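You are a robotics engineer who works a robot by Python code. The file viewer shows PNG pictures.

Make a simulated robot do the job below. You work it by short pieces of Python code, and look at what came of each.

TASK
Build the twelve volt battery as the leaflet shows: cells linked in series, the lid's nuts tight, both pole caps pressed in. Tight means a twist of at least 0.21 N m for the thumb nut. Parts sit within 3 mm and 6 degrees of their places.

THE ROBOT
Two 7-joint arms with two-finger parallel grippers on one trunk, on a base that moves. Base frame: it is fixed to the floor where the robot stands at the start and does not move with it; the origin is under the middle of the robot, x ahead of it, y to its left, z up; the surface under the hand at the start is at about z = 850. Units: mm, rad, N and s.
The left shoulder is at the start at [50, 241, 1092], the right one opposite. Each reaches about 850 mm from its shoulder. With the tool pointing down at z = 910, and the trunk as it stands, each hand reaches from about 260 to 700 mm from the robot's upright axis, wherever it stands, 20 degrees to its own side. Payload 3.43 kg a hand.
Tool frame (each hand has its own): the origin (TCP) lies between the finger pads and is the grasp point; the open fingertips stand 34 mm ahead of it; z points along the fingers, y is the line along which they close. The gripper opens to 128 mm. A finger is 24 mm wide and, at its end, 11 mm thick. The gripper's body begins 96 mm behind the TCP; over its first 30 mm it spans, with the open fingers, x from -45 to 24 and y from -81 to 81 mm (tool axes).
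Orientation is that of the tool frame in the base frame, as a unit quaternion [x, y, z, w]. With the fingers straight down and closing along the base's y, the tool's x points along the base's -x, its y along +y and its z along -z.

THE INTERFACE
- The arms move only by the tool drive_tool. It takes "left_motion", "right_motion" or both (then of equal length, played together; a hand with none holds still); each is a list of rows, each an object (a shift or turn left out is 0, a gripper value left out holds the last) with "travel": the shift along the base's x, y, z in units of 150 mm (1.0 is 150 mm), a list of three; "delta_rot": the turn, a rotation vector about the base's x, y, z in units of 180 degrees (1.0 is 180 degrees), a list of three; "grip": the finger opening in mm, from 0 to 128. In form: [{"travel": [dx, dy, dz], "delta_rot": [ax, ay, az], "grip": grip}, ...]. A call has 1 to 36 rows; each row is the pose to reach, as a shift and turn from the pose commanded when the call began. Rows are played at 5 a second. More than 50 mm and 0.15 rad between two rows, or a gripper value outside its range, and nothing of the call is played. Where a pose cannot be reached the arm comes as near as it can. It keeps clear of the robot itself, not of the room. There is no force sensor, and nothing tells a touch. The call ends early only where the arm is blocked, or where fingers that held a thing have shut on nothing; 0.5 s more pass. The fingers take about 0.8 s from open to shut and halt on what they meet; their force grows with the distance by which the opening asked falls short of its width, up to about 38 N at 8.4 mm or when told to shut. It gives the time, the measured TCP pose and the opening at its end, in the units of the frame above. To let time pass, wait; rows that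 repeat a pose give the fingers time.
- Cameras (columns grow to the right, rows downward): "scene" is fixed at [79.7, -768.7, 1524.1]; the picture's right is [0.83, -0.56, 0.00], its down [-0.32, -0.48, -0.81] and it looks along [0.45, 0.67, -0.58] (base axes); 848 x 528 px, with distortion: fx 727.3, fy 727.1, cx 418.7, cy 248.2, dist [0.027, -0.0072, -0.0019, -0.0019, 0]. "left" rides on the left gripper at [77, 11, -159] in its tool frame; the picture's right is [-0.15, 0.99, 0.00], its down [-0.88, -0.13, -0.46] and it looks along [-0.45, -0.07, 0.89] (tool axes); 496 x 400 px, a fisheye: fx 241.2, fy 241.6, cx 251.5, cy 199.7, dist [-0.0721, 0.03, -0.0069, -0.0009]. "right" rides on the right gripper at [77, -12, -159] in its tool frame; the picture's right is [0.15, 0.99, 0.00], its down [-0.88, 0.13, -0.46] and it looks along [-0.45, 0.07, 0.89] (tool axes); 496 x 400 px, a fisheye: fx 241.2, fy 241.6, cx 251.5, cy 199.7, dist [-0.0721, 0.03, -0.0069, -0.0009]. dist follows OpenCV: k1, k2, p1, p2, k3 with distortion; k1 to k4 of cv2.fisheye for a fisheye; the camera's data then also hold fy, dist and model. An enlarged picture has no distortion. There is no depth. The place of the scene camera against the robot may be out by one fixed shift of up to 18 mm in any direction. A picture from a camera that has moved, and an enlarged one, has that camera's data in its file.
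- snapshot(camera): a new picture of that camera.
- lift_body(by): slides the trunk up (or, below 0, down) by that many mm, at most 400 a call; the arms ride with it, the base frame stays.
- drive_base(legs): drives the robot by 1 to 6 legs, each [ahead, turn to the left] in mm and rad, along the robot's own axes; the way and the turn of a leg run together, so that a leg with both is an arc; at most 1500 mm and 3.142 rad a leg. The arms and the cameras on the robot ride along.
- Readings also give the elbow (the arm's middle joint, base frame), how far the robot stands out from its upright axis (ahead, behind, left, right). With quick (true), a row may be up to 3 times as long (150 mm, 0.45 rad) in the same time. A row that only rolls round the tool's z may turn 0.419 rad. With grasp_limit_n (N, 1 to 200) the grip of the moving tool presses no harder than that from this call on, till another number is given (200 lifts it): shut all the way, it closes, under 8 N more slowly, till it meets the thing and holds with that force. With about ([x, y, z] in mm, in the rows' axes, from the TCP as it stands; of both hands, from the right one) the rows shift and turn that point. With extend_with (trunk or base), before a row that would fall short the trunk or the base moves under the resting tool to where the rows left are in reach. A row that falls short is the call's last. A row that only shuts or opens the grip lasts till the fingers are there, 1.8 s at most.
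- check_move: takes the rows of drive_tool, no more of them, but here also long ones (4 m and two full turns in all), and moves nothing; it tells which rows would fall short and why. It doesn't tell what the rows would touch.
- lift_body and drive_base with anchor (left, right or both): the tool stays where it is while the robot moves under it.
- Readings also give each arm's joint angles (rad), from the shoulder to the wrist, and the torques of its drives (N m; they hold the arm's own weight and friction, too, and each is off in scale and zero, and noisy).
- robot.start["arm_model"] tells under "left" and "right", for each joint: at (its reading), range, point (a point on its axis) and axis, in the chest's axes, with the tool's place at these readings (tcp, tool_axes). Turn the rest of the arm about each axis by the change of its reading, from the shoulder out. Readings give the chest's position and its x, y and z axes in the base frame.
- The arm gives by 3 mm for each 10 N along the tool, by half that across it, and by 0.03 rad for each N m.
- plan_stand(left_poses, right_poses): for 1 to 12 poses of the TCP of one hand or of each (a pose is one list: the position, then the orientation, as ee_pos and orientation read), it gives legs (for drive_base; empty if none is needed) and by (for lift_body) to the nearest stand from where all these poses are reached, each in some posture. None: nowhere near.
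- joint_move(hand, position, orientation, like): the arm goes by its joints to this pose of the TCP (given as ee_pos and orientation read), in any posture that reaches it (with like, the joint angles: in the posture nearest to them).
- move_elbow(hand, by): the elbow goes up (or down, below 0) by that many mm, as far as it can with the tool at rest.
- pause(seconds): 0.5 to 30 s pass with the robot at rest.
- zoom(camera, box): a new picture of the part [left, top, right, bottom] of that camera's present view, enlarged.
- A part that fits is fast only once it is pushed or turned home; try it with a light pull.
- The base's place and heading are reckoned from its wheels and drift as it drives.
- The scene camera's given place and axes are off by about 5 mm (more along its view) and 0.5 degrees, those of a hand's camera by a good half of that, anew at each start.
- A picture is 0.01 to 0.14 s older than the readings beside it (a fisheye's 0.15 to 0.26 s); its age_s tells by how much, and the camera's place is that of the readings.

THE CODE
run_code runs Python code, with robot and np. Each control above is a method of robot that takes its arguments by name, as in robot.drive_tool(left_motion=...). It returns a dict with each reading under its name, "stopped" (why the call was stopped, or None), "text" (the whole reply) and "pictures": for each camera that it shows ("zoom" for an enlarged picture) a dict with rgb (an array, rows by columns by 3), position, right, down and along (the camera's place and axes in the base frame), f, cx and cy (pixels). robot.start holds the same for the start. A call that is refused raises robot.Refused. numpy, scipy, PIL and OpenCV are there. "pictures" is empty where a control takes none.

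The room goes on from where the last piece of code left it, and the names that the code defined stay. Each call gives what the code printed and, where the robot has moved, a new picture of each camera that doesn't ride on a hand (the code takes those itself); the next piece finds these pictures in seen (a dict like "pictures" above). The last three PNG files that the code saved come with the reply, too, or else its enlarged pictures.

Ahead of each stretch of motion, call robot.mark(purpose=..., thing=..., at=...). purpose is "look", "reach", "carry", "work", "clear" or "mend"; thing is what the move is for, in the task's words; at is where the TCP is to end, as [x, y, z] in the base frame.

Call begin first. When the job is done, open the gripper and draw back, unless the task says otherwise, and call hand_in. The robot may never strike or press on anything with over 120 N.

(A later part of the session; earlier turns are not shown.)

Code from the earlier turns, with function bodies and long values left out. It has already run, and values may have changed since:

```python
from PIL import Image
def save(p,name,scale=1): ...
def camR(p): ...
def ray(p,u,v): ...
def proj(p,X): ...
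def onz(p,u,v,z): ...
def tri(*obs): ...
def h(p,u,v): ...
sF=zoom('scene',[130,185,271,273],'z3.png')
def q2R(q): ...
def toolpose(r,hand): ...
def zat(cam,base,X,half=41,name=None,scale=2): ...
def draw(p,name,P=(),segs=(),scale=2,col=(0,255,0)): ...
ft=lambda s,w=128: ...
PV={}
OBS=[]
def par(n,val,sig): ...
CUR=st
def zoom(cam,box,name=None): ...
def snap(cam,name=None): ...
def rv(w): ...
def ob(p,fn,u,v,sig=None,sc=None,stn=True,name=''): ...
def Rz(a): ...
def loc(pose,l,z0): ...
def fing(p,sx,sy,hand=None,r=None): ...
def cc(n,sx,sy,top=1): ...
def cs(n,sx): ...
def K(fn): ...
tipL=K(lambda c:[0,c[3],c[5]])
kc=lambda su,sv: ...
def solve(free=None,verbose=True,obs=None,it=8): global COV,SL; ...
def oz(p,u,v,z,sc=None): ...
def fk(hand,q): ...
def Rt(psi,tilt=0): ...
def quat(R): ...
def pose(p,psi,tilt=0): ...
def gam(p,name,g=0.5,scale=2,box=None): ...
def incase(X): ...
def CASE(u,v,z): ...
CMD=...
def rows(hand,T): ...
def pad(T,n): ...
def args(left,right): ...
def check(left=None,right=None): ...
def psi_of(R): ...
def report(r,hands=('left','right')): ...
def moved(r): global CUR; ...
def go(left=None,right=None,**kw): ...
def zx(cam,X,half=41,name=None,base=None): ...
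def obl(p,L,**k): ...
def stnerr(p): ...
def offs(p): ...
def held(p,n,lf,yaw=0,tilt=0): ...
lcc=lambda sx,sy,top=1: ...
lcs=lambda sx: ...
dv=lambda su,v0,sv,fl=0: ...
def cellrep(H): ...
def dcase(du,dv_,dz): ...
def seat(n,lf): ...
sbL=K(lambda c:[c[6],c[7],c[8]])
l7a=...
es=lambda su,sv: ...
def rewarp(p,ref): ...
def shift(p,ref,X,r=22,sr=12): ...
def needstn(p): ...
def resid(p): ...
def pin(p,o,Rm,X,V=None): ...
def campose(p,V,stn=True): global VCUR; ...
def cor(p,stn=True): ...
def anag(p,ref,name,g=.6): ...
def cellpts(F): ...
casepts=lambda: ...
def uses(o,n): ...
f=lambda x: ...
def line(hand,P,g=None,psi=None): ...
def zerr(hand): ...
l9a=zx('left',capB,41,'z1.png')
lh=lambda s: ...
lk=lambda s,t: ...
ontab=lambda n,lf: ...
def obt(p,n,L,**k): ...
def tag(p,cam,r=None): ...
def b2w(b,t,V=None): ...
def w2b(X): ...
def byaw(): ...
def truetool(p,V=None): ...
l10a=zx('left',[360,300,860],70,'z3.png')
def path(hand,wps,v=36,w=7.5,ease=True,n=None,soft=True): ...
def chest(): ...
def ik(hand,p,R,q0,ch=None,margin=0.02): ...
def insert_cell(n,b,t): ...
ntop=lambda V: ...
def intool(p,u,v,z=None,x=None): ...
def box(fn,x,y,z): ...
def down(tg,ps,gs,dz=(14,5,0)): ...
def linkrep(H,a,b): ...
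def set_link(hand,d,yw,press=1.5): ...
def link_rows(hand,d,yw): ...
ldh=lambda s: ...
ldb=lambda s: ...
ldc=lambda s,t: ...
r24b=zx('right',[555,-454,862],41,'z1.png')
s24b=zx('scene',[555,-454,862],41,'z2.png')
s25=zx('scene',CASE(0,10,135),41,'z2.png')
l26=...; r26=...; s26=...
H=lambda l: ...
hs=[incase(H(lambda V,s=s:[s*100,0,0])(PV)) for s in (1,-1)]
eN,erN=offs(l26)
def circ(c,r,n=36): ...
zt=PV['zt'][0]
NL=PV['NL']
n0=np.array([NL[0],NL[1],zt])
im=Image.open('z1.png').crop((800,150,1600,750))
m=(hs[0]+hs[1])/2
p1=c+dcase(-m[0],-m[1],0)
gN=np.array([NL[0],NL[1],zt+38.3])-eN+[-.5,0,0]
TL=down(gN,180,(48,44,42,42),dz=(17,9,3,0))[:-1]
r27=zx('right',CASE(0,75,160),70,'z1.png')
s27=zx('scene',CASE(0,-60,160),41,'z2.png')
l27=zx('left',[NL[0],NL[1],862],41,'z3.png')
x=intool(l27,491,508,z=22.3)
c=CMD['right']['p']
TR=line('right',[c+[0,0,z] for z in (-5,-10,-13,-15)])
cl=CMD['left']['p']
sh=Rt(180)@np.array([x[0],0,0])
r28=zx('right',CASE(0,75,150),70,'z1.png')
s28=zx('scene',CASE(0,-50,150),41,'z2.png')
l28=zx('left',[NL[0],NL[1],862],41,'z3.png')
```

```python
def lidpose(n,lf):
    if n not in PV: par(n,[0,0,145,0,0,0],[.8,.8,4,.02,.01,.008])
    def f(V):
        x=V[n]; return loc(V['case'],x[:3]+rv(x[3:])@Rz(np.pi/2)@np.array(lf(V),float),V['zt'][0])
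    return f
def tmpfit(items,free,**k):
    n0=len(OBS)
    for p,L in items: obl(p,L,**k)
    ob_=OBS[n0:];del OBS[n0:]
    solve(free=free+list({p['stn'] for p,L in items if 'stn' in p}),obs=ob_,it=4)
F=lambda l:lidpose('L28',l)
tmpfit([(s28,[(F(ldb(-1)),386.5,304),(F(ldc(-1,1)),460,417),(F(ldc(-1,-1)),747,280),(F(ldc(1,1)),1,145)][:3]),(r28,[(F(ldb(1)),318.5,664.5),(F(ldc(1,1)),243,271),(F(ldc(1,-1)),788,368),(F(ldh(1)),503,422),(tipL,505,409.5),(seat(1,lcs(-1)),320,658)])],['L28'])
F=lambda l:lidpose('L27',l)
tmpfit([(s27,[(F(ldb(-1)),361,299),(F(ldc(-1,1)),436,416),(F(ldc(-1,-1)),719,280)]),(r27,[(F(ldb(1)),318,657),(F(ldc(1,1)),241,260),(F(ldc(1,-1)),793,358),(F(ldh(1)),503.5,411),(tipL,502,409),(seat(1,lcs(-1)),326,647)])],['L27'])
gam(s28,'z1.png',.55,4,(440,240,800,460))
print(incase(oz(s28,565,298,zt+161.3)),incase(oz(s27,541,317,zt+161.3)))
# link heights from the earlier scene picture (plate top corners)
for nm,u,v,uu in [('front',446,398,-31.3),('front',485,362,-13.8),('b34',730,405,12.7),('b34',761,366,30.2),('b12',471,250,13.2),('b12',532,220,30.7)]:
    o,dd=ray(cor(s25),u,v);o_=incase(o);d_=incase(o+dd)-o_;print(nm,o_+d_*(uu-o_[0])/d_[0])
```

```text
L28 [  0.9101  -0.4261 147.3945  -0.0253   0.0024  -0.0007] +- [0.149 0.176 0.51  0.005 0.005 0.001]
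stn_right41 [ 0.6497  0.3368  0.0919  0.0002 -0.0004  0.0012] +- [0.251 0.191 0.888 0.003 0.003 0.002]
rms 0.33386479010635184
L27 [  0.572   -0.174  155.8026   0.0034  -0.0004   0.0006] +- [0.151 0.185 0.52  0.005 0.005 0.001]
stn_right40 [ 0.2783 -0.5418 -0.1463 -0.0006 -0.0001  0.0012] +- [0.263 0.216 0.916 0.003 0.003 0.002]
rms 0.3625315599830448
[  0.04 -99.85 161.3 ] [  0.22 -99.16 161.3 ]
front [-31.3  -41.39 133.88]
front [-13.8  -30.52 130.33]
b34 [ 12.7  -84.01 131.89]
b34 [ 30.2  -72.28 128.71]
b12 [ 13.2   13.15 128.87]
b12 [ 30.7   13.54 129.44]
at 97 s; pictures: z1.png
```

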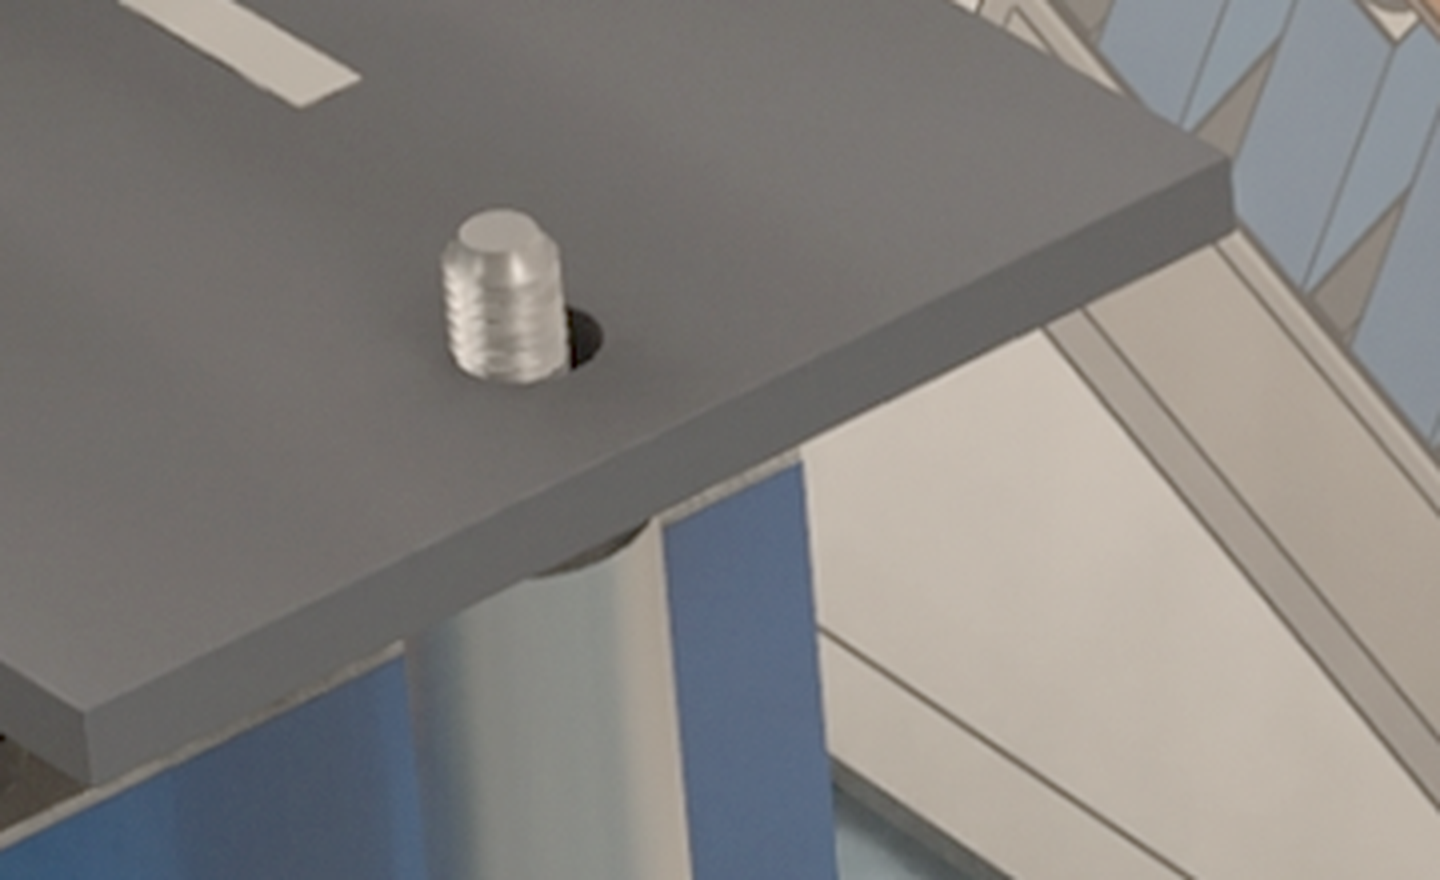

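```python
c=CMD['right']['p'];p1=c+dcase(-1.5,0.4,0)
go(right=line('right',[c+dcase(-.7,.2,4),p1+[0,0,5.5],p1+[0,0,3],p1+[0,0,1]]))
r29=zx('right',CASE(0,75,150),70,'z1.png');s29=zx('scene',CASE(0,-50,150),41,'z2.png')
```

```text
right pos [ 403.6   49.8 1037.8] err [-0.97 -2.24  4.79] roterr(deg) [ 0.73 -0.01 -0.16] w 13.2 
   q [1.765, 0.716, -1.555, 2.262, -1.372, 1.576, 0.283] tau [6.31, -1.31, 2.12, -0.82, -0.24, -0.29, -0.09] elbow [519.4, -231.9, 1264.9]
clock 98.1 stopped None chest [61.4, 15.8, 1215.6] base [63.5, 16.0, 0.486]
at 98 s; pictures: scene, z1.png, z2.png
```

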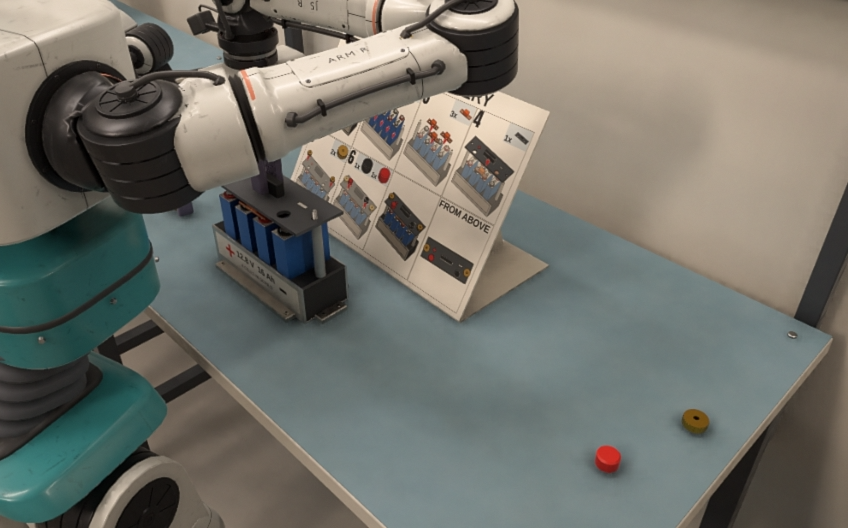

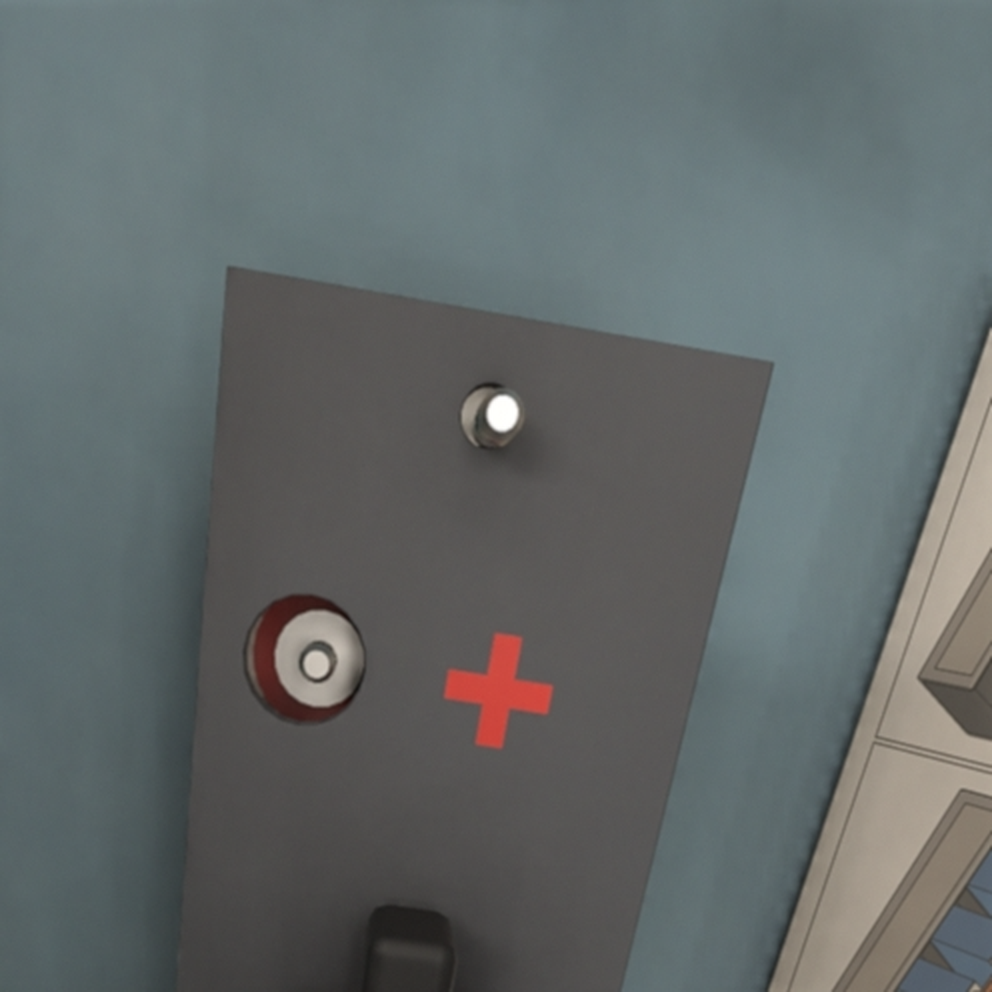

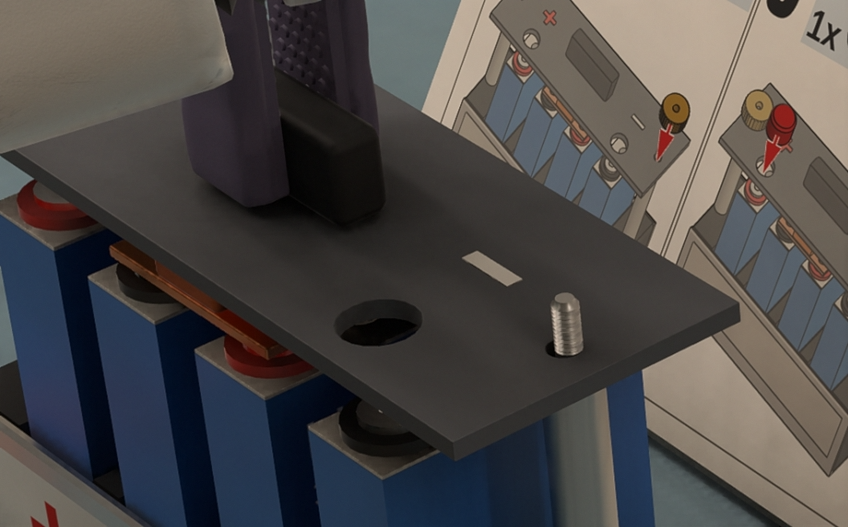

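```python
F=lambda l:lidpose('L29',l)
tmpfit([(s29,[(F(ldb(-1)),378,323),(F(ldc(-1,1)),452,444),(F(ldc(-1,-1)),738,304)]),(r29,[(F(ldb(1)),305,659.5),(F(ldc(1,1)),227,265),(F(ldc(1,-1)),774,363),(F(ldh(1)),488.5,415.5),(tipL,503,413),(seat(1,lcs(-1)),315,664)])],['L29'])
print(PV['cs'])
anag(s28,s29,'z1.png')
```

```text
L29 [ -0.971    0.6914 145.0541   0.0058  -0.0023  -0.0016] +- [0.151 0.18  0.514 0.005 0.005 0.001]
stn_right42 [ 0.5672  1.1972 -0.7674  0.0004 -0.001   0.0006] +- [0.253 0.194 0.893 0.003 0.003 0.002]
rms 0.4294623915987397
[ 38.14 107.85  59.17  99.84 144.32 161.52  47.49  78.91   8.4 ]
at 98 s; pictures: z1.png
```

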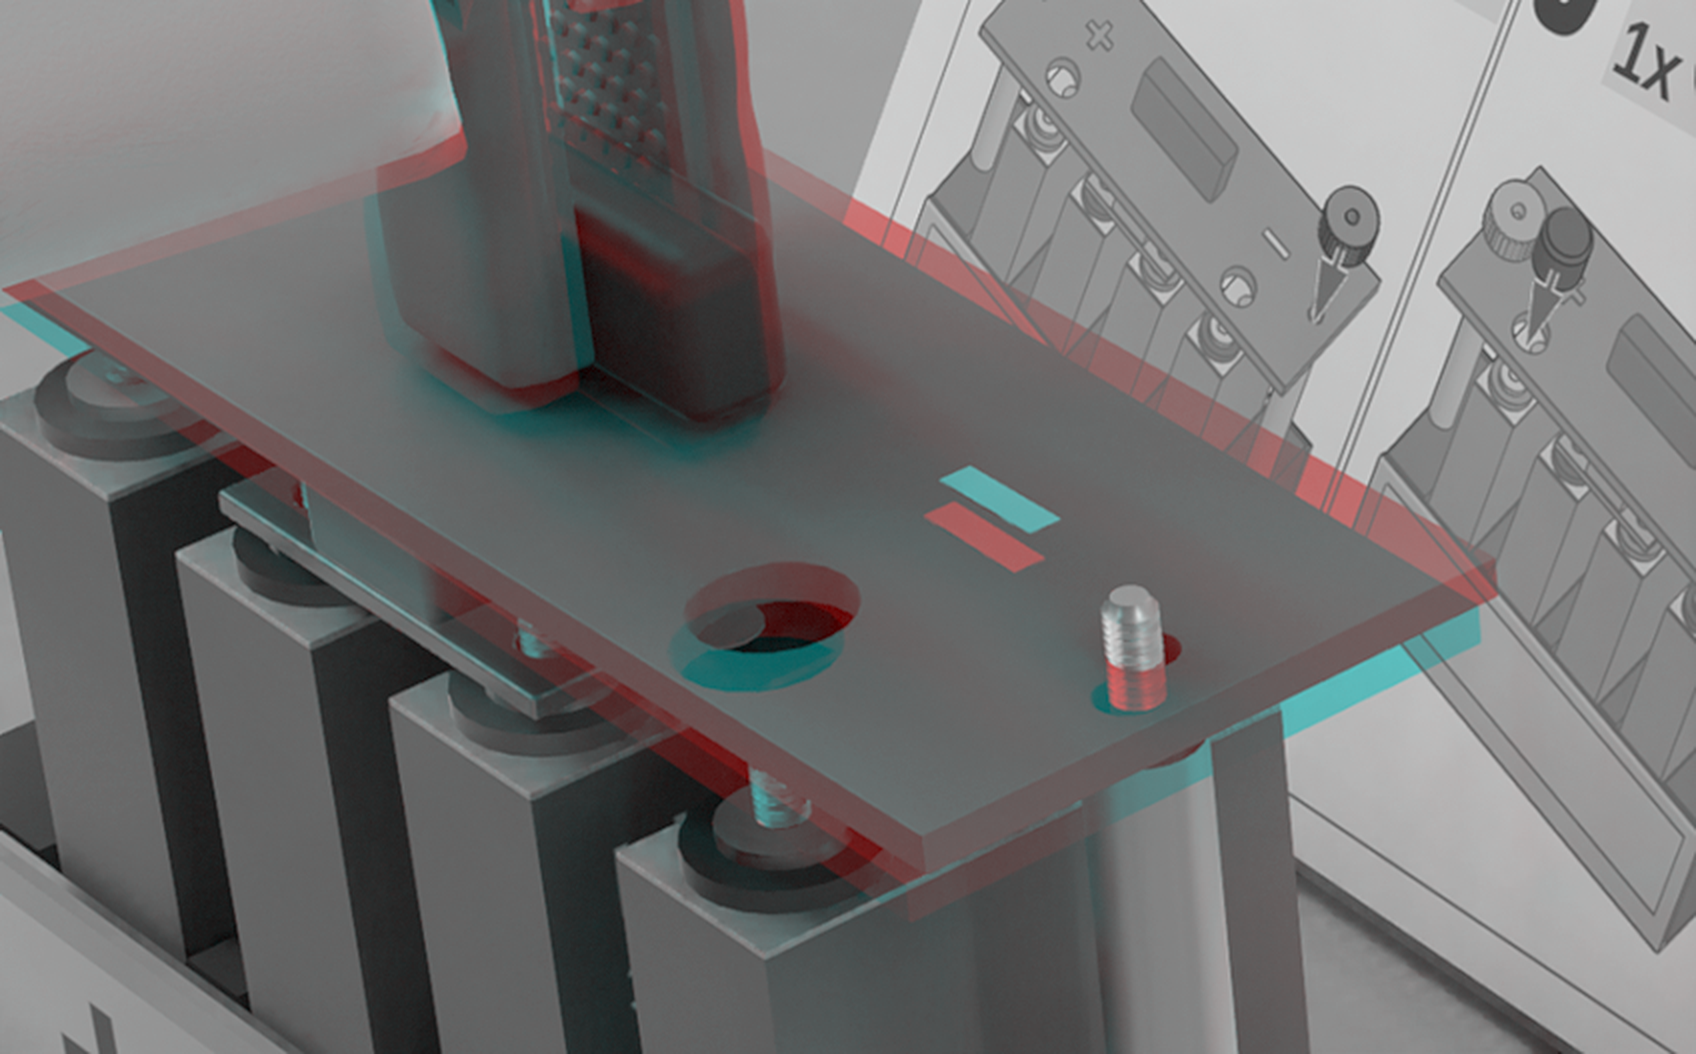

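```python
par('cap',[22],5);par('CR',[555,-454,0],[30,30,.001]);par('CB',[690,337,0],[30,30,.001])
ctop=lambda V:[0,0,V['cap'][0]]
obt(r24b,'CR',[(ctop,458,578)],sig=1.2);obt(s24b,'CR',[(ctop,437,229.5)]);obt(l9a,'CB',[(ctop,567,481)]);obt(l10a,'CB',[(ctop,371,809)])
solve(verbose=['cap','CR','CB'],it=2)
zt=PV['zt'][0];c0=np.array([*PV['CR'][:2],zt]);hc=PV['cap'][0]
sg=circ(c0+[0,0,hc],10.4)+circ(c0+[0,0,hc-2],12.3)+circ(c0+[0,0,hc-14],12.3)+circ(c0,9)
draw(cor(s24b),'z1.png',segs=sg,scale=4);Image.open('z1.png').crop((1300,600,2200,1500)).save('z1.png')
draw(cor(r24b),'z2.png',segs=sg)
draw(cor(l7a),'z3.png',segs=sg,scale=10);Image.open('z3.png').crop((450,2750,1250,3350)).save('z3.png')
```

```text
cap [19.8936] +- [0.583]
CR [ 554.167  -455.9225    0.    ] +- [0.63  0.594 0.001]
CB [695.8093 337.0098   0.    ] +- [1.234 0.917 0.001]
rms 0.5778946894660473
at 98 s; pictures: z1.png, z2.png, z3.png
```

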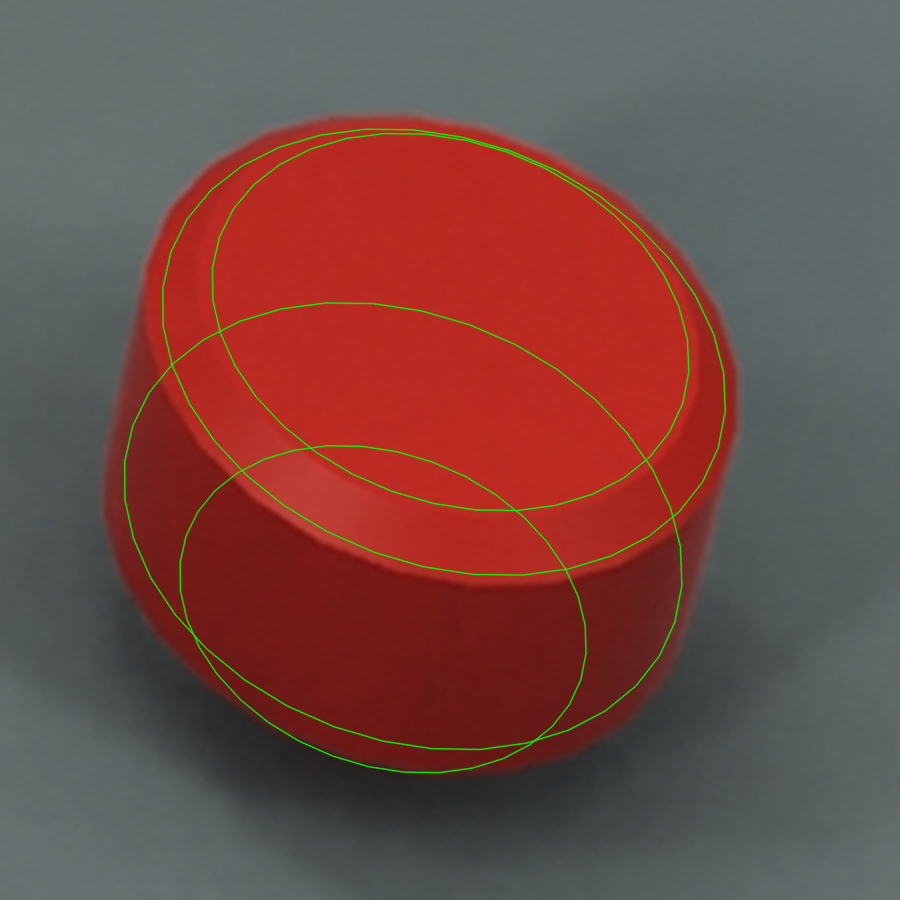

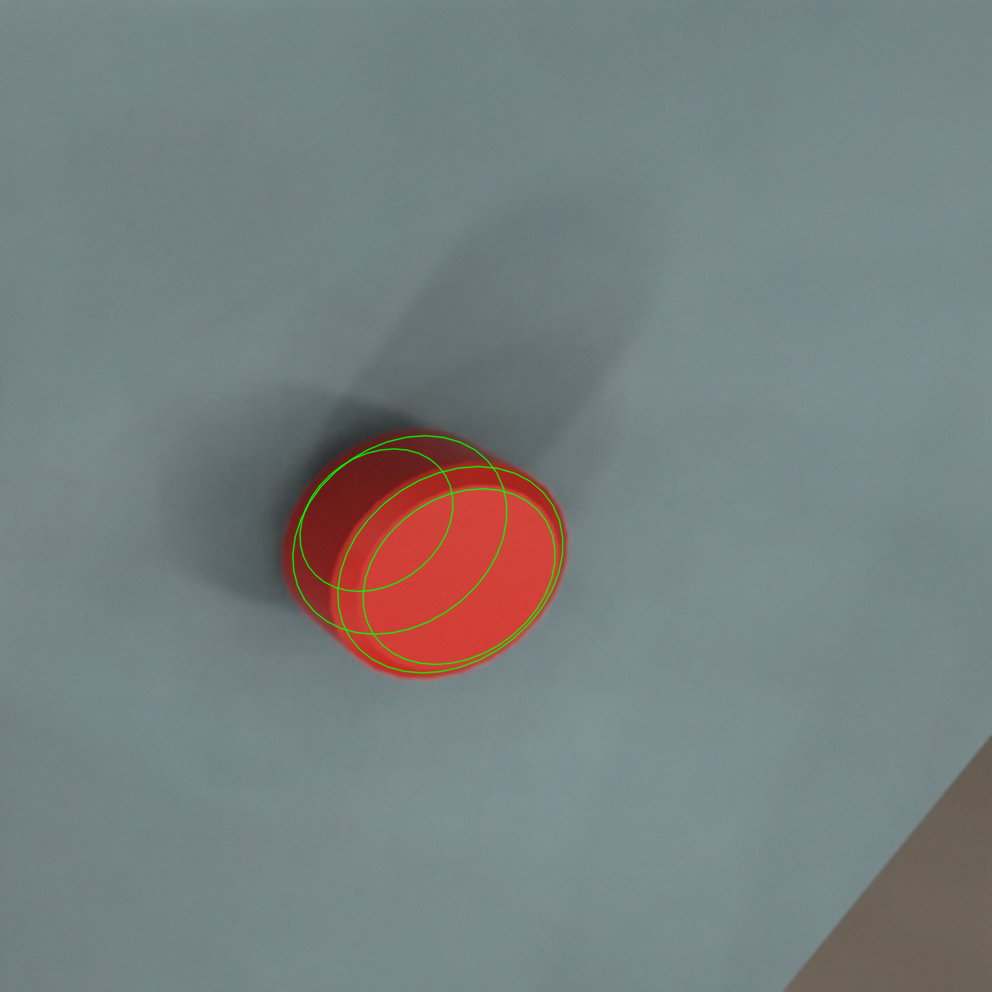

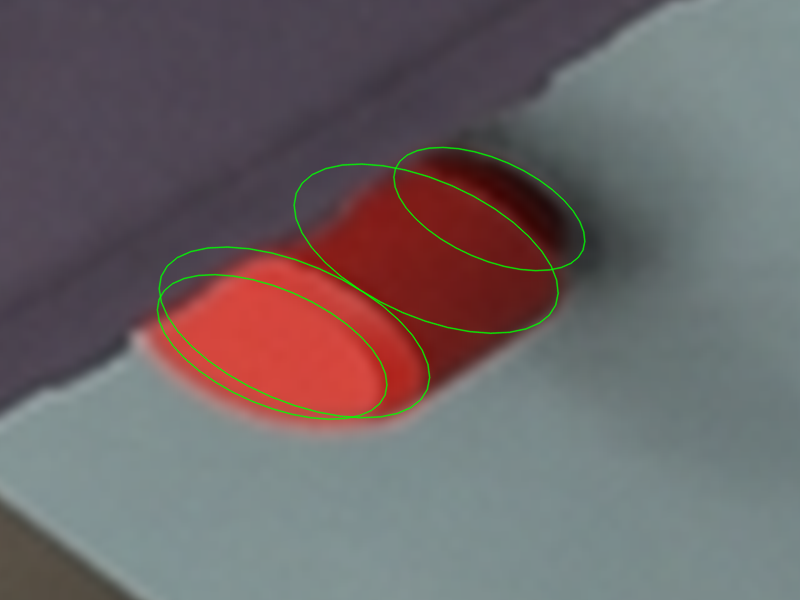

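```python
cl=CMD['left']['p'];cr=CMD['right']['p']+dcase(.6,0,3.5)
robot.mark(purpose='clear',thing='lid',at=(cr+[0,0,45]).tolist())
TR=np.vstack([line('right',[cr]),line('right',[cr],g=34)]);TL=np.vstack([line('left',[cl]),line('left',[cl],g=0)])
r=go(TL,TR,grasp_limit_n=200)
NR=PV['NR'];dr=w2b([NR[0],NR[1],0]);pl=w2b(tipL(PV))+[0,0,5+36.4]
TR=path('right',[([cr[0],cr[1],1062],None,None),([cr[0]+18,cr[1]-45,1084],None,None),([505,-190,1065],-66,42),([620,-400,1000],-46,50),([dr[0]-3,dr[1]+4,948],-40,50),([dr[0],dr[1],912],-40,50)])
TL=path('left',[([cl[0],cl[1],912],None,None),([cl[0]+6,cl[1]-22,1010],206,None),([372,220,1070],242,None),([pl[0]-1,pl[1]+10,1074],266,None),(pl,270,None)],n=len(TR))
print(np.c_[TR[:,:5],TL[:,:5]])
if 25<r['left_gripper_width']<30 and 'every row' in check(TL,TR)['text']:
    robot.mark(purpose='carry',thing='thumb nut',at=(pl-[0,0,10]).tolist())
    go(TL,TR)
    l30=zx('left',CASE(-3,92,160),60,'z1.png');s30=zx('scene',CASE(0,60,160),41,'z2.png');r30=zx('right',[NR[0],NR[1],862],41,'z3.png')
```

```text
left pos [349.  318.1 887. ] err [-0.03  0.16 -0.83] roterr(deg) [0.   0.   0.23] w 26.9 
   q [1.791, 0.552, -2.143, 1.963, -1.564, 1.082, 0.876] tau [7.93, 1.15, 5.21, -0.54, -0.13, -0.08, -0.12] elbow [160.7, 507.9, 1259.3]
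right pos [ 405.8   51.1 1035.1] err [ 0.64 -1.05 -1.41] roterr(deg) [ 0.09 -0.07 -0.16] w 34.3 
   q [1.766, 0.707, -1.56, 2.257, -1.37, 1.583, 0.284] tau [9.96, -1.01, 4.59, -1.34, 0.01, 0.1, 0.03] elbow [522.7, -227.8, 1263.3]
clock 99.2 stopped None chest [63.2, 15.1, 1215.0] base [63.5, 16.0, 0.486]
[[ 405.16   52.15 1053.97  -79.54   34.    349.03  317.94  899.95  180.      0.  ]
 [ 410.83   37.9  1075.95  -79.54   34.    349.08  317.75  920.57  180.29    0.  ]
 [ 423.38    6.6  1084.    -79.53   34.    349.77  315.31  944.68  183.72    0.  ]
 [ 436.36  -25.8  1083.19  -78.84   34.45  350.83  311.54  964.26  188.77    0.  ]
 [ 449.2   -58.19 1081.11  -77.11   35.54  351.94  307.52  979.53  193.83    0.  ]
 [ 462.1   -90.49 1078.08  -74.72   37.04  353.12  303.16  992.86  198.88    0.  ]
 [ 475.25 -122.61 1074.35  -71.94   38.71  354.43  298.25 1005.12  203.93    0.  ]
 [ 488.86 -154.48 1070.12  -69.06   40.38  356.    292.02 1017.03  208.99    0.  ]
 [ 503.12 -186.01 1065.59  -66.32   41.84  357.93  283.77 1028.69  214.04    0.  ]
 [ 518.01 -217.15 1060.38  -63.72   43.15  360.15  273.86 1039.68  219.09    0.  ]
 [ 533.2  -247.88 1053.79  -60.91   44.6   362.59  262.73 1049.6   224.15    0.  ]
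 [ 548.71 -278.15 1045.93  -57.98   46.07  365.18  250.81 1058.03  229.2     0.  ]
 [ 564.6  -307.89 1036.91  -55.     47.46  367.87  238.53 1064.58  234.25    0.  ]
 [ 580.95 -337.02 1026.78  -52.07   48.66  370.57  226.32 1068.82  239.31    0.  ]
 [ 597.84 -365.44 1015.59  -49.25   49.54  373.32  214.44 1070.65  244.36    0.  ]
 [ 615.36 -393.03 1003.33  -46.63   49.98  376.51  202.   1071.89  249.41    0.  ]
 [ 634.17 -419.56  990.67  -44.22   50.    379.88  189.08 1072.89  254.47    0.  ]
 [ 654.05 -444.71  976.88  -41.93   50.    383.06  175.98 1073.61  259.52    0.  ]
 [ 671.79 -466.33  956.46  -40.16   50.    385.58  162.96 1073.98  264.58    0.  ]
 [ 676.68 -472.61  931.82  -40.     50.    386.68  154.05 1066.19  268.12    0.  ]
 [ 677.5  -473.71  917.93  -40.     50.    386.98  150.79 1057.05  269.43    0.  ]
 [ 677.59 -473.83  912.7   -40.     50.    387.07  149.54 1053.64  269.93    0.  ]
 [ 677.59 -473.83  912.    -40.     50.    387.09  149.36 1053.19  270.      0.  ]]
every row is in reach
left pos [ 384.9  150.2 1052.3] err [-2.19  0.84 -0.89] roterr(deg) [-0.08  0.08  0.08] w 26.9 
   q [2.217, 0.075, -1.967, 1.798, -0.963, 1.164, 2.55] tau [7.33, 4.53, 4.37, -3.57, -0.19, -0.07, -0.09] elbow [215.3, 374.7, 1397.2]
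right pos [ 677.  -474.7  910.9] err [-0.59 -0.87 -1.1 ] roterr(deg) [ 0.    0.   -0.13] w 48.8 
   q [1.47, 1.55, -1.728, 1.019, -1.435, 1.351, -2.505] tau [5.09, 1.94, 4.5, -0.6, -0.08, 0.1, 0.06] elbow [385.0, -437.0, 1209.8]
clock 104.1 stopped None chest [61.9, 16.3, 1215.7] base [63.5, 16.0, 0.486]
at 104 s; pictures: scene, z1.png, z2.png, z3.png
```

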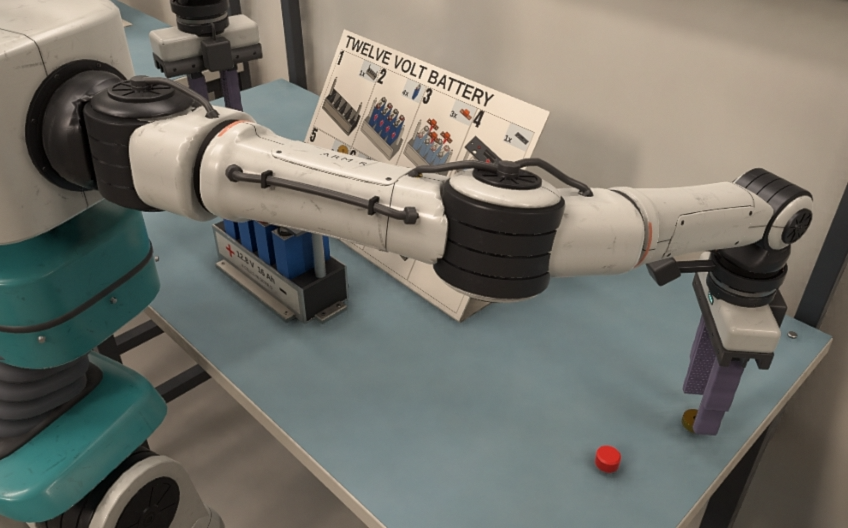

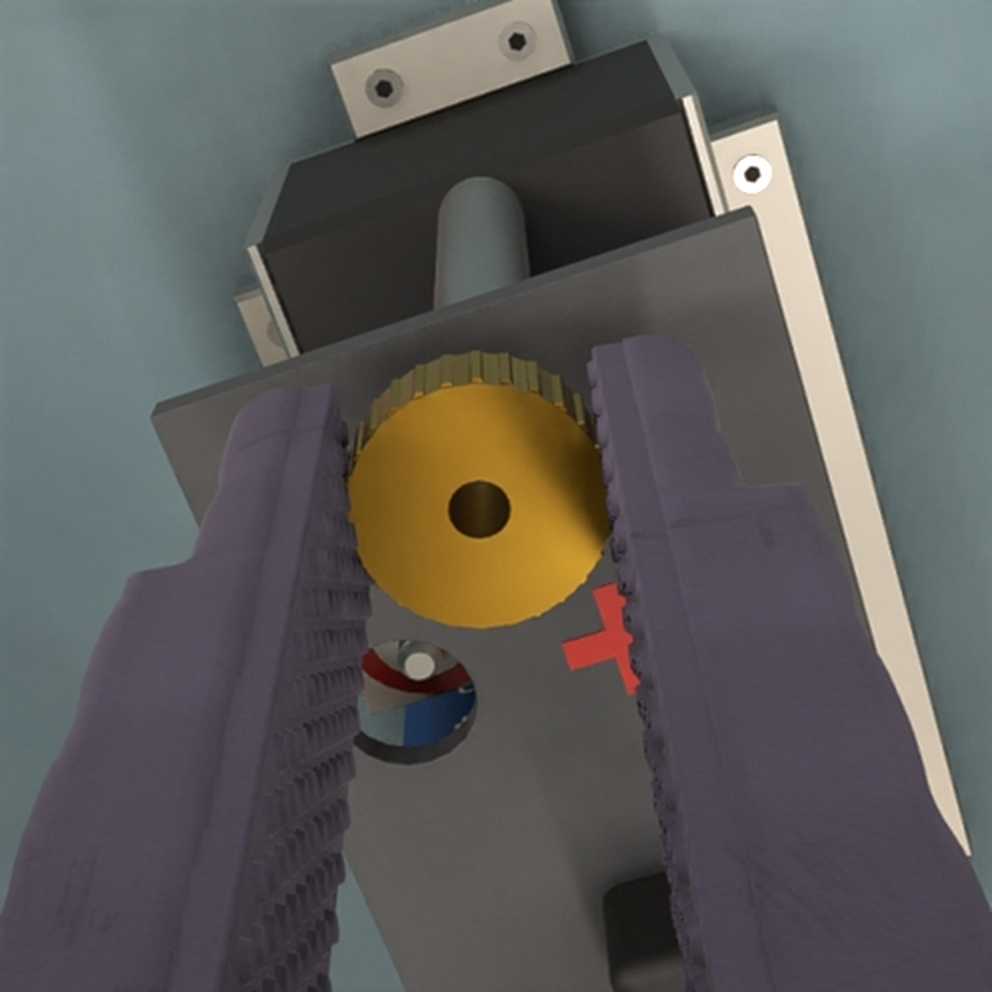

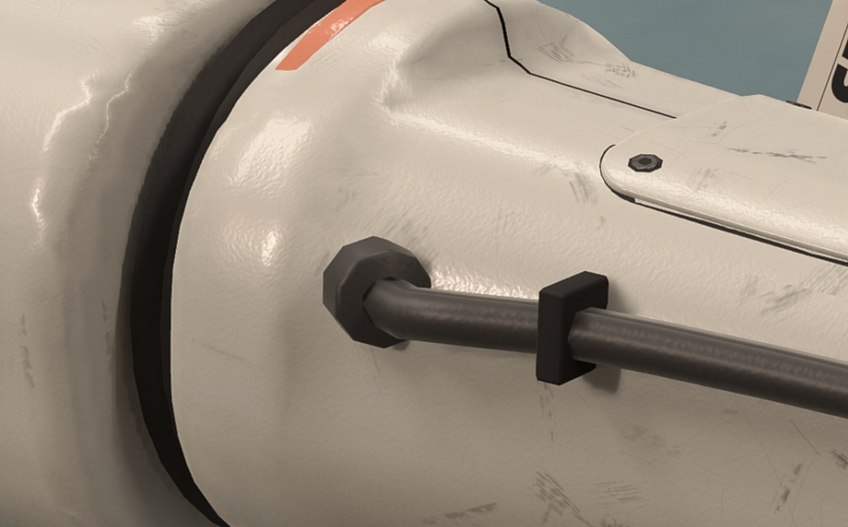

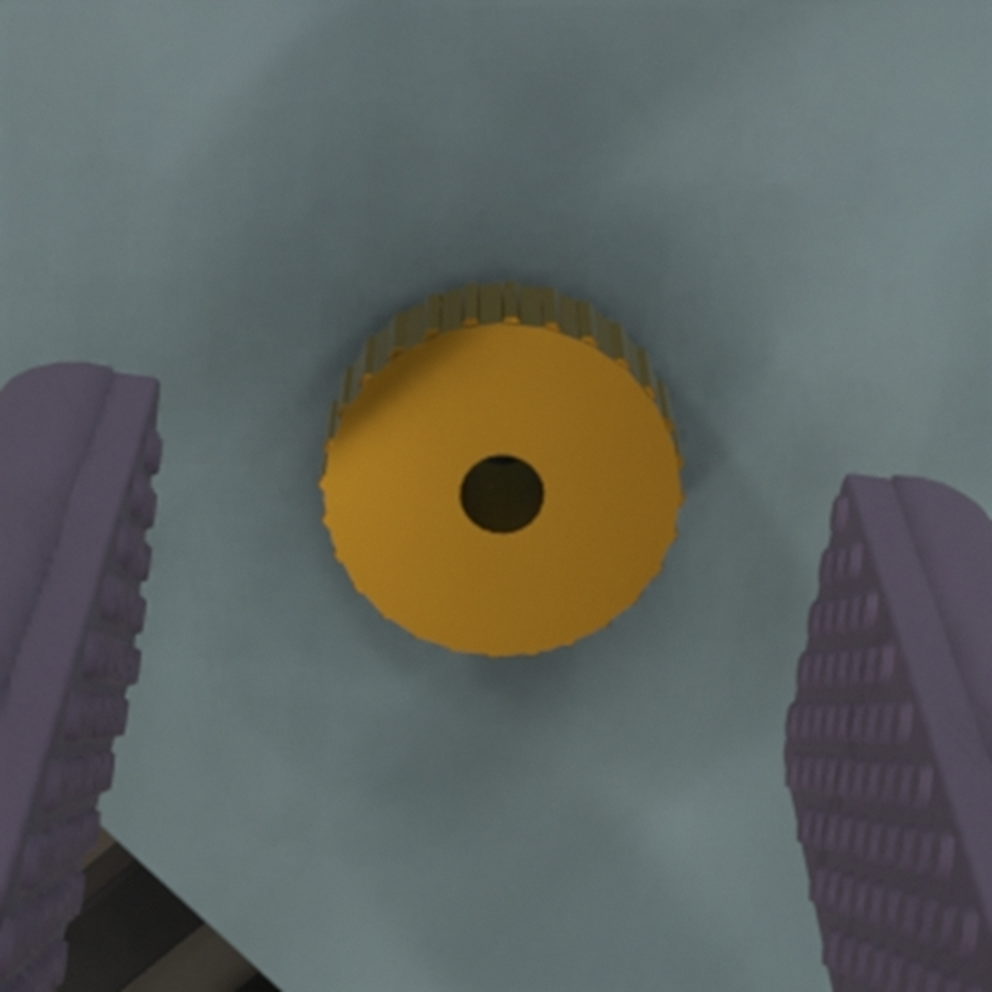

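```python
def obc(p,F,r,z,pts,sig=1.0,sc=None):
    # points on a circle (radius r(V), local height z(V)) of an object with frame F
    sc=sc or (1 if p['cam']=='scene' else 2); uv=(np.array(pts,float)+.5)/sc-.5; needstn(p)
    fc=F(lambda V:[0,0,z(V)]);fn=F(lambda V:[0,0,z(V)+1])
    def f(V,o,Rm):
        k=V['k_'+p['cam']]; c=fc(V); n=fn(V)-c
        d=np.c_[((uv[:,0]-p['cx']-k[3])/p['f']-k[1])/(1+k[0]),((uv[:,1]-p['cy']-k[4])/p['f']-k[2])/(1+k[0]),np.ones(len(uv))]@Rm
        s=((c-o)@n)/(d@n); X=o+d*s[:,None]
        return (np.linalg.norm(X-c,axis=1)-r(V))*p['f']/s/sig
    OBS.append(dict(name='circ',p=p,stn=True,f=f))
par('LP',[-.6,.5,144.4,0,0,0],[.7,.7,.5,.005,.008,.006]);FL=lambda l:lidpose('LP',l)
par('hNL',[0,0,-36.5,0,0,0],[.4,1.5,.8,.01,.005,.0001])
HN=lambda l,p=l30:held(p,'hNL',l)
obl(l30,[(HN(ntop),479.5,509.5),(es(-1,1),384,88.5),(es(1,1),517.5,41),(sbL,752,174),(kc(-1,1),247,246),(kc(1,1),694,95),(seat(1,lcs(-1)),419,667),(seat(1,lcc(-1,-1)),369,715),(FL(ldc(1,1)),150,418),(FL(ldc(1,-1)),756,219)])
obt(r30,'NR',[(ntop,502,494)])
solve(verbose=['hNL','LP','NR','nut',l30['stn'],r30['stn']],it=3)
nb=incase(HN(lambda V:[0,0,0])(PV));print('nut bottom',nb,'post',incase(tipL(PV)));print(*offs(l30));print(*offs(r30))
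z_=-PV['hNL'][2]-14.2
for u,v in [(479.5,509.5),(478,384),(490,628),(348,500),(613,520)]: print(intool(l30,u,v,z=z_))
l30b=zx('left',HN(ntop)(PV),41,'z1.png')
anag(l30b,l28,'z2.png',1)
```

```text
nut [28.     14.2633  6.     14.    ] +- [3.    0.369 3.    3.   ]
NR [ 678.6701 -472.6205    0.    ] +- [0.66  0.63  0.001]
LP [ -0.8758   0.1652 144.4626   0.0008  -0.0007   0.0007] +- [0.395 0.366 0.465 0.005 0.007 0.003]
hNL [  0.0961  -0.2416 -36.4929   0.0002   0.0002   0.    ] +- [0.189 0.464 0.778 0.01  0.005 0.   ]
stn_left44 [ 1.142   0.0293  0.3131 -0.0006 -0.0016  0.0017] +- [0.501 0.593 0.698 0.002 0.002 0.002]
stn_right44 [ 0.733  -1.0042  0.4576 -0.0002 -0.0001 -0.    ] +- [0.773 0.686 1.41  0.003 0.003 0.003]
rms 0.5778523494314075
nut bottom [ -0.73 100.45 165.88] post [  0.    99.83 161.51]
[-1.05  1.31 -0.57] [-0.12 -0.01  0.3 ]
[ 1.44 -0.82 -0.64] [-0.01 -0.01 -0.01]
[-0.27  0.11 22.29]
[13.53  1.98 22.29]
[-14.32  -0.78  22.29]
[  2.84 -13.44  22.29]
[-3.55 13.93 22.29]
at 104 s; pictures: z1.png, z2.png
```

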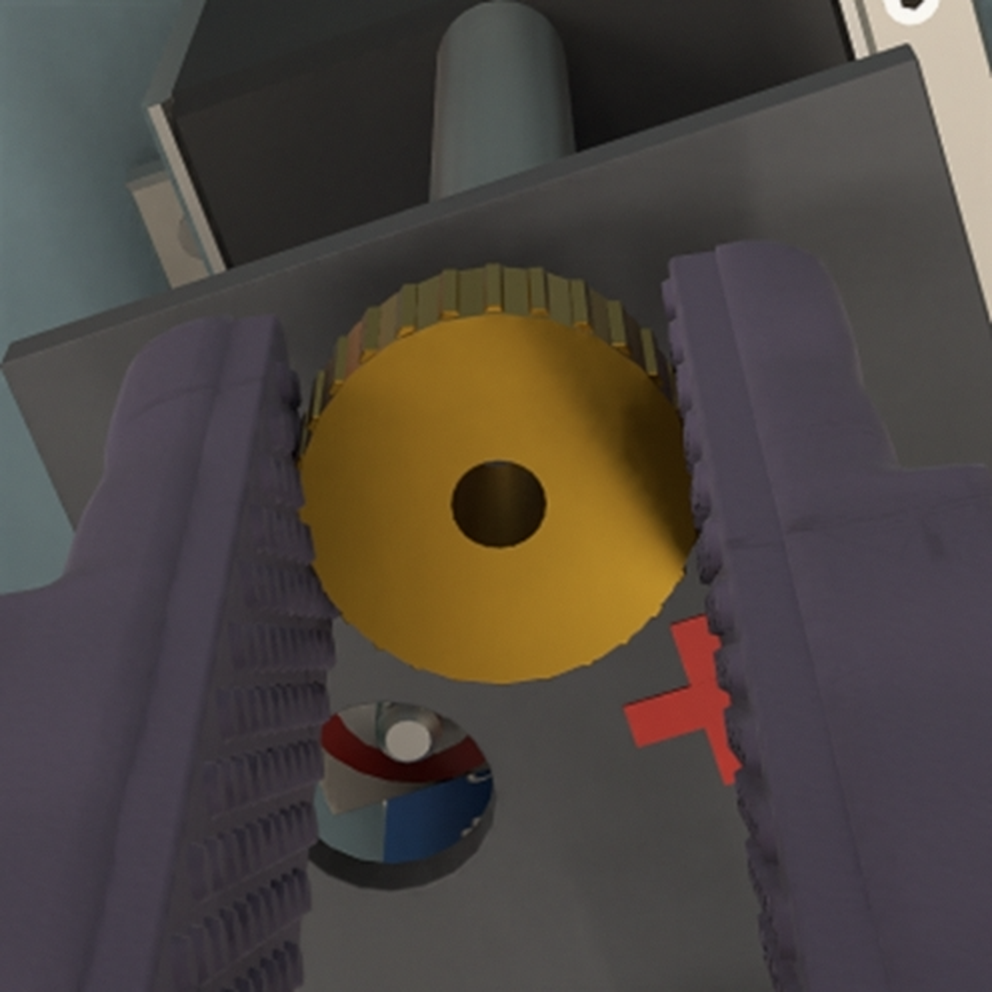

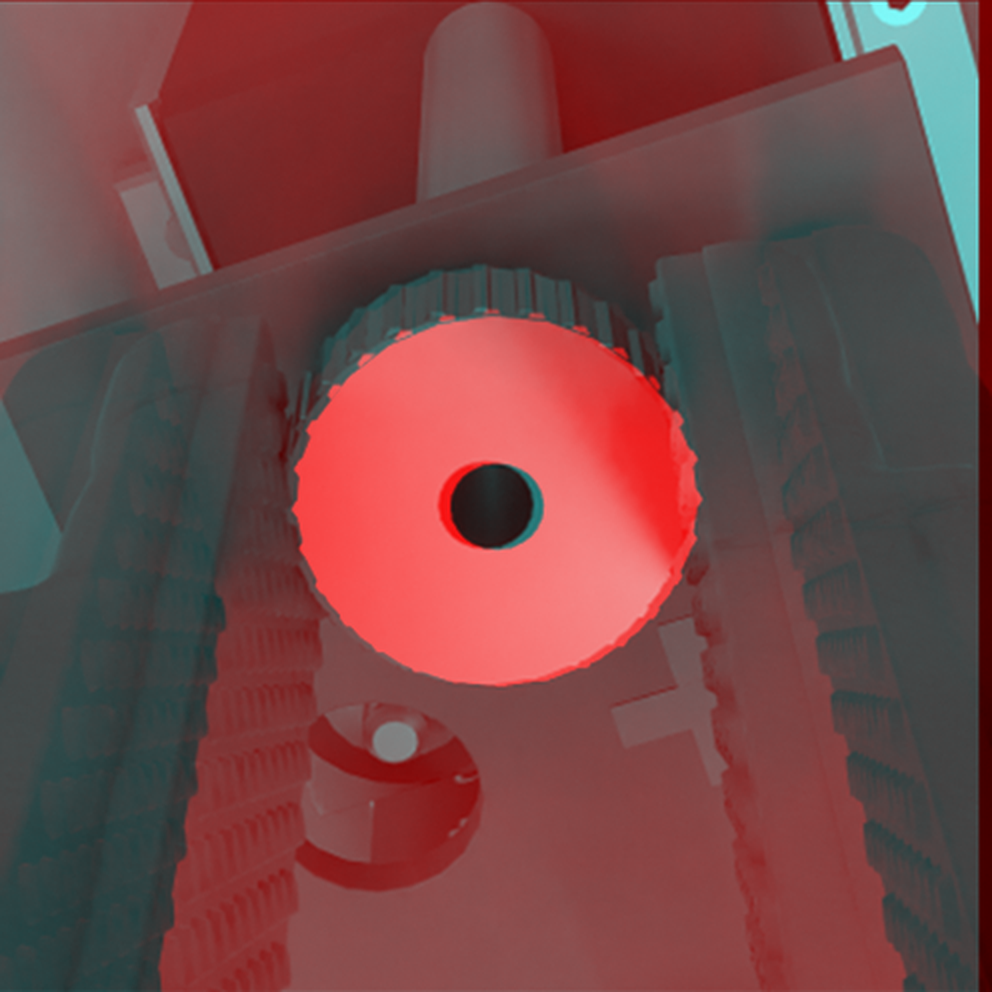

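```python
c=CMD['left']['p'];pN=c+dcase(-nb[0],99.85-nb[1],0);zN0=pN[2]-nb[2]  # commanded z for nut bottom at case z=0
rz0=CUR['left_ee_pos'][2]-nb[2]
at=lambda z:np.array([pN[0],pN[1],zN0+z])
go(left=line('left',[at(z) for z in (163.5,161.5,159.5,157.5)]))
print('nut bottom ~',CUR['left_ee_pos'][2]-rz0)
if CUR['left_ee_pos'][2]-rz0<158.8:
    go(left=line('left',[at(z) for z in (155,153)]))
    print('nut bottom ~',CUR['left_ee_pos'][2]-rz0)
l31=zx('left',CASE(-3,92,160),60,'z1.png')
```

```text
left pos [ 387.3  150.  1044.6] err [-0.61  1.09 -0.21] roterr(deg) [-0.08  0.08  0.08] w 26.9 
   q [2.203, 0.065, -1.979, 1.796, -0.976, 1.148, 2.553] tau [7.01, 4.47, 4.56, -3.49, -0.14, -0.09, -0.11] elbow [220.3, 373.3, 1395.4]
clock 105.1 stopped None chest [61.8, 16.2, 1215.7] base [63.5, 16.0, 0.486]
nut bottom ~ 158.18219286862723
left pos [ 386.6  149.7 1041.2] err [-1.31  0.79  0.89] roterr(deg) [-0.08  0.08  0.08] w 26.9 
   q [2.199, 0.063, -1.984, 1.799, -0.983, 1.141, 2.557] tau [6.53, 4.36, 4.1, -3.6, -0.18, -0.27, -0.08] elbow [219.5, 372.6, 1392.2]
clock 105.7 stopped None chest [61.5, 16.3, 1215.7] base [63.5, 16.0, 0.486]
nut bottom ~ 154.78219286862736
at 106 s; pictures: scene, z1.png
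```

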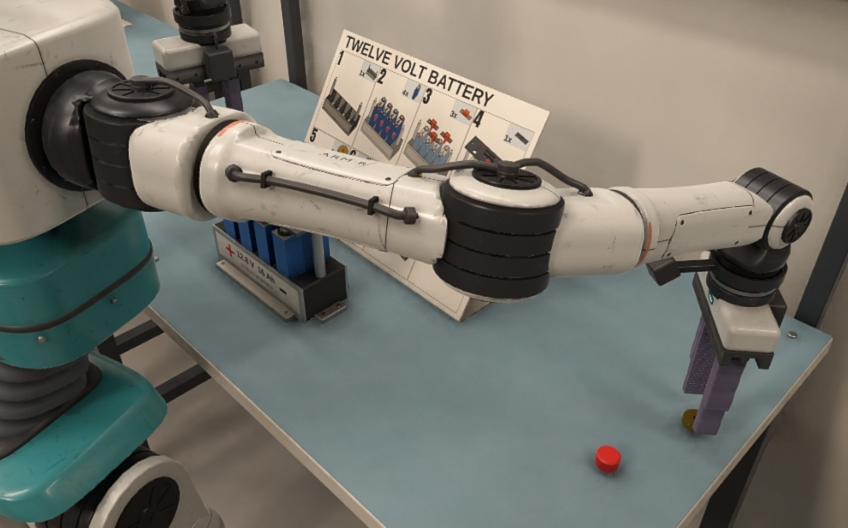

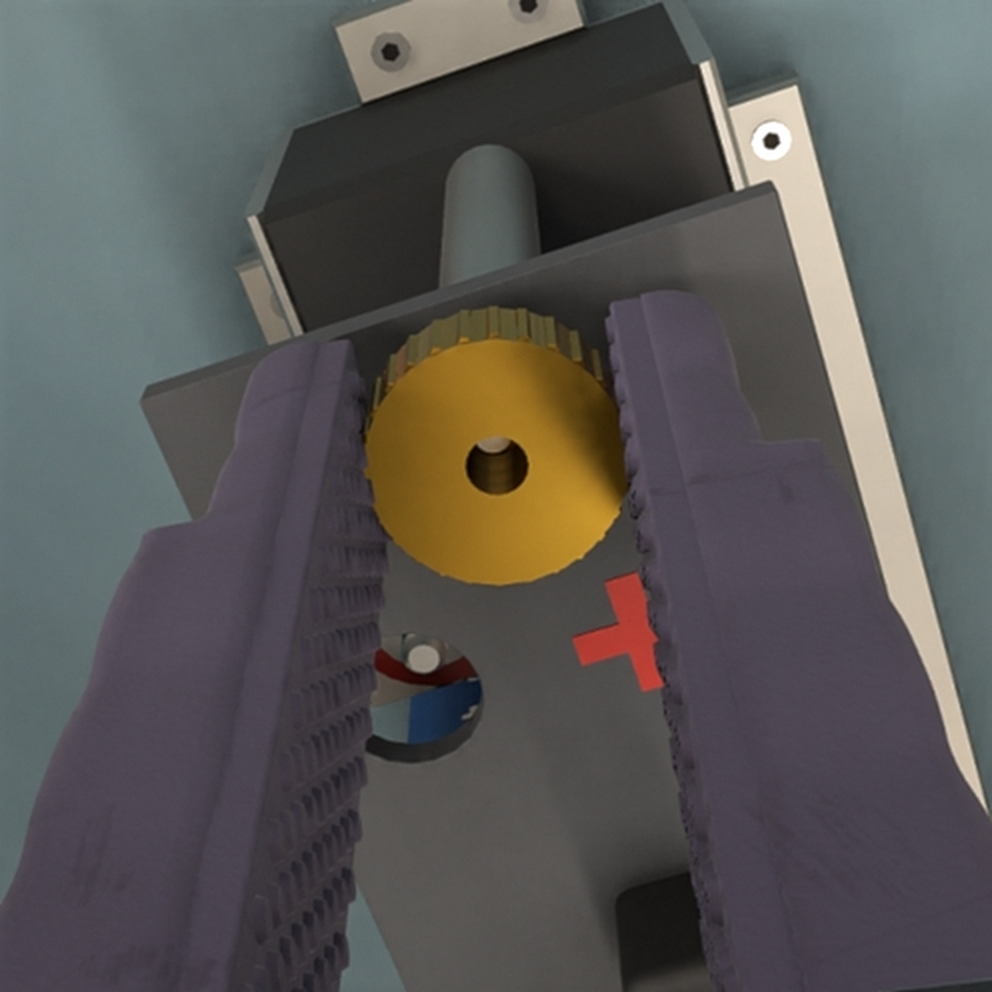

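```python
robot.mark(purpose='work',thing='thumb nut',at=at(148.6).tolist())
go(left=line('left',[at(z) for z in (151.5,150.5)]))
print('nut bottom ~',CUR['left_ee_pos'][2]-rz0)
NBOX={'left':[212,147,294,229],'right':[210,152,292,234]}
l32=zoom('left',NBOX['left'],'z1.png')
```

```text
left pos [ 386.6  149.7 1041.2] err [-1.31  0.79  3.39] roterr(deg) [0.   0.   0.08] w 26.9 
   q [2.197, 0.061, -1.984, 1.798, -0.981, 1.143, 2.555] tau [5.39, 2.52, 3.33, -3.2, -0.24, -0.63, -0.14] elbow [219.5, 372.6, 1392.2]
clock 106.2 stopped None chest [61.1, 14.6, 1216.2] base [63.5, 16.0, 0.486]
nut bottom ~ 154.78219286862736
at 106 s; pictures: scene, z1.png
```

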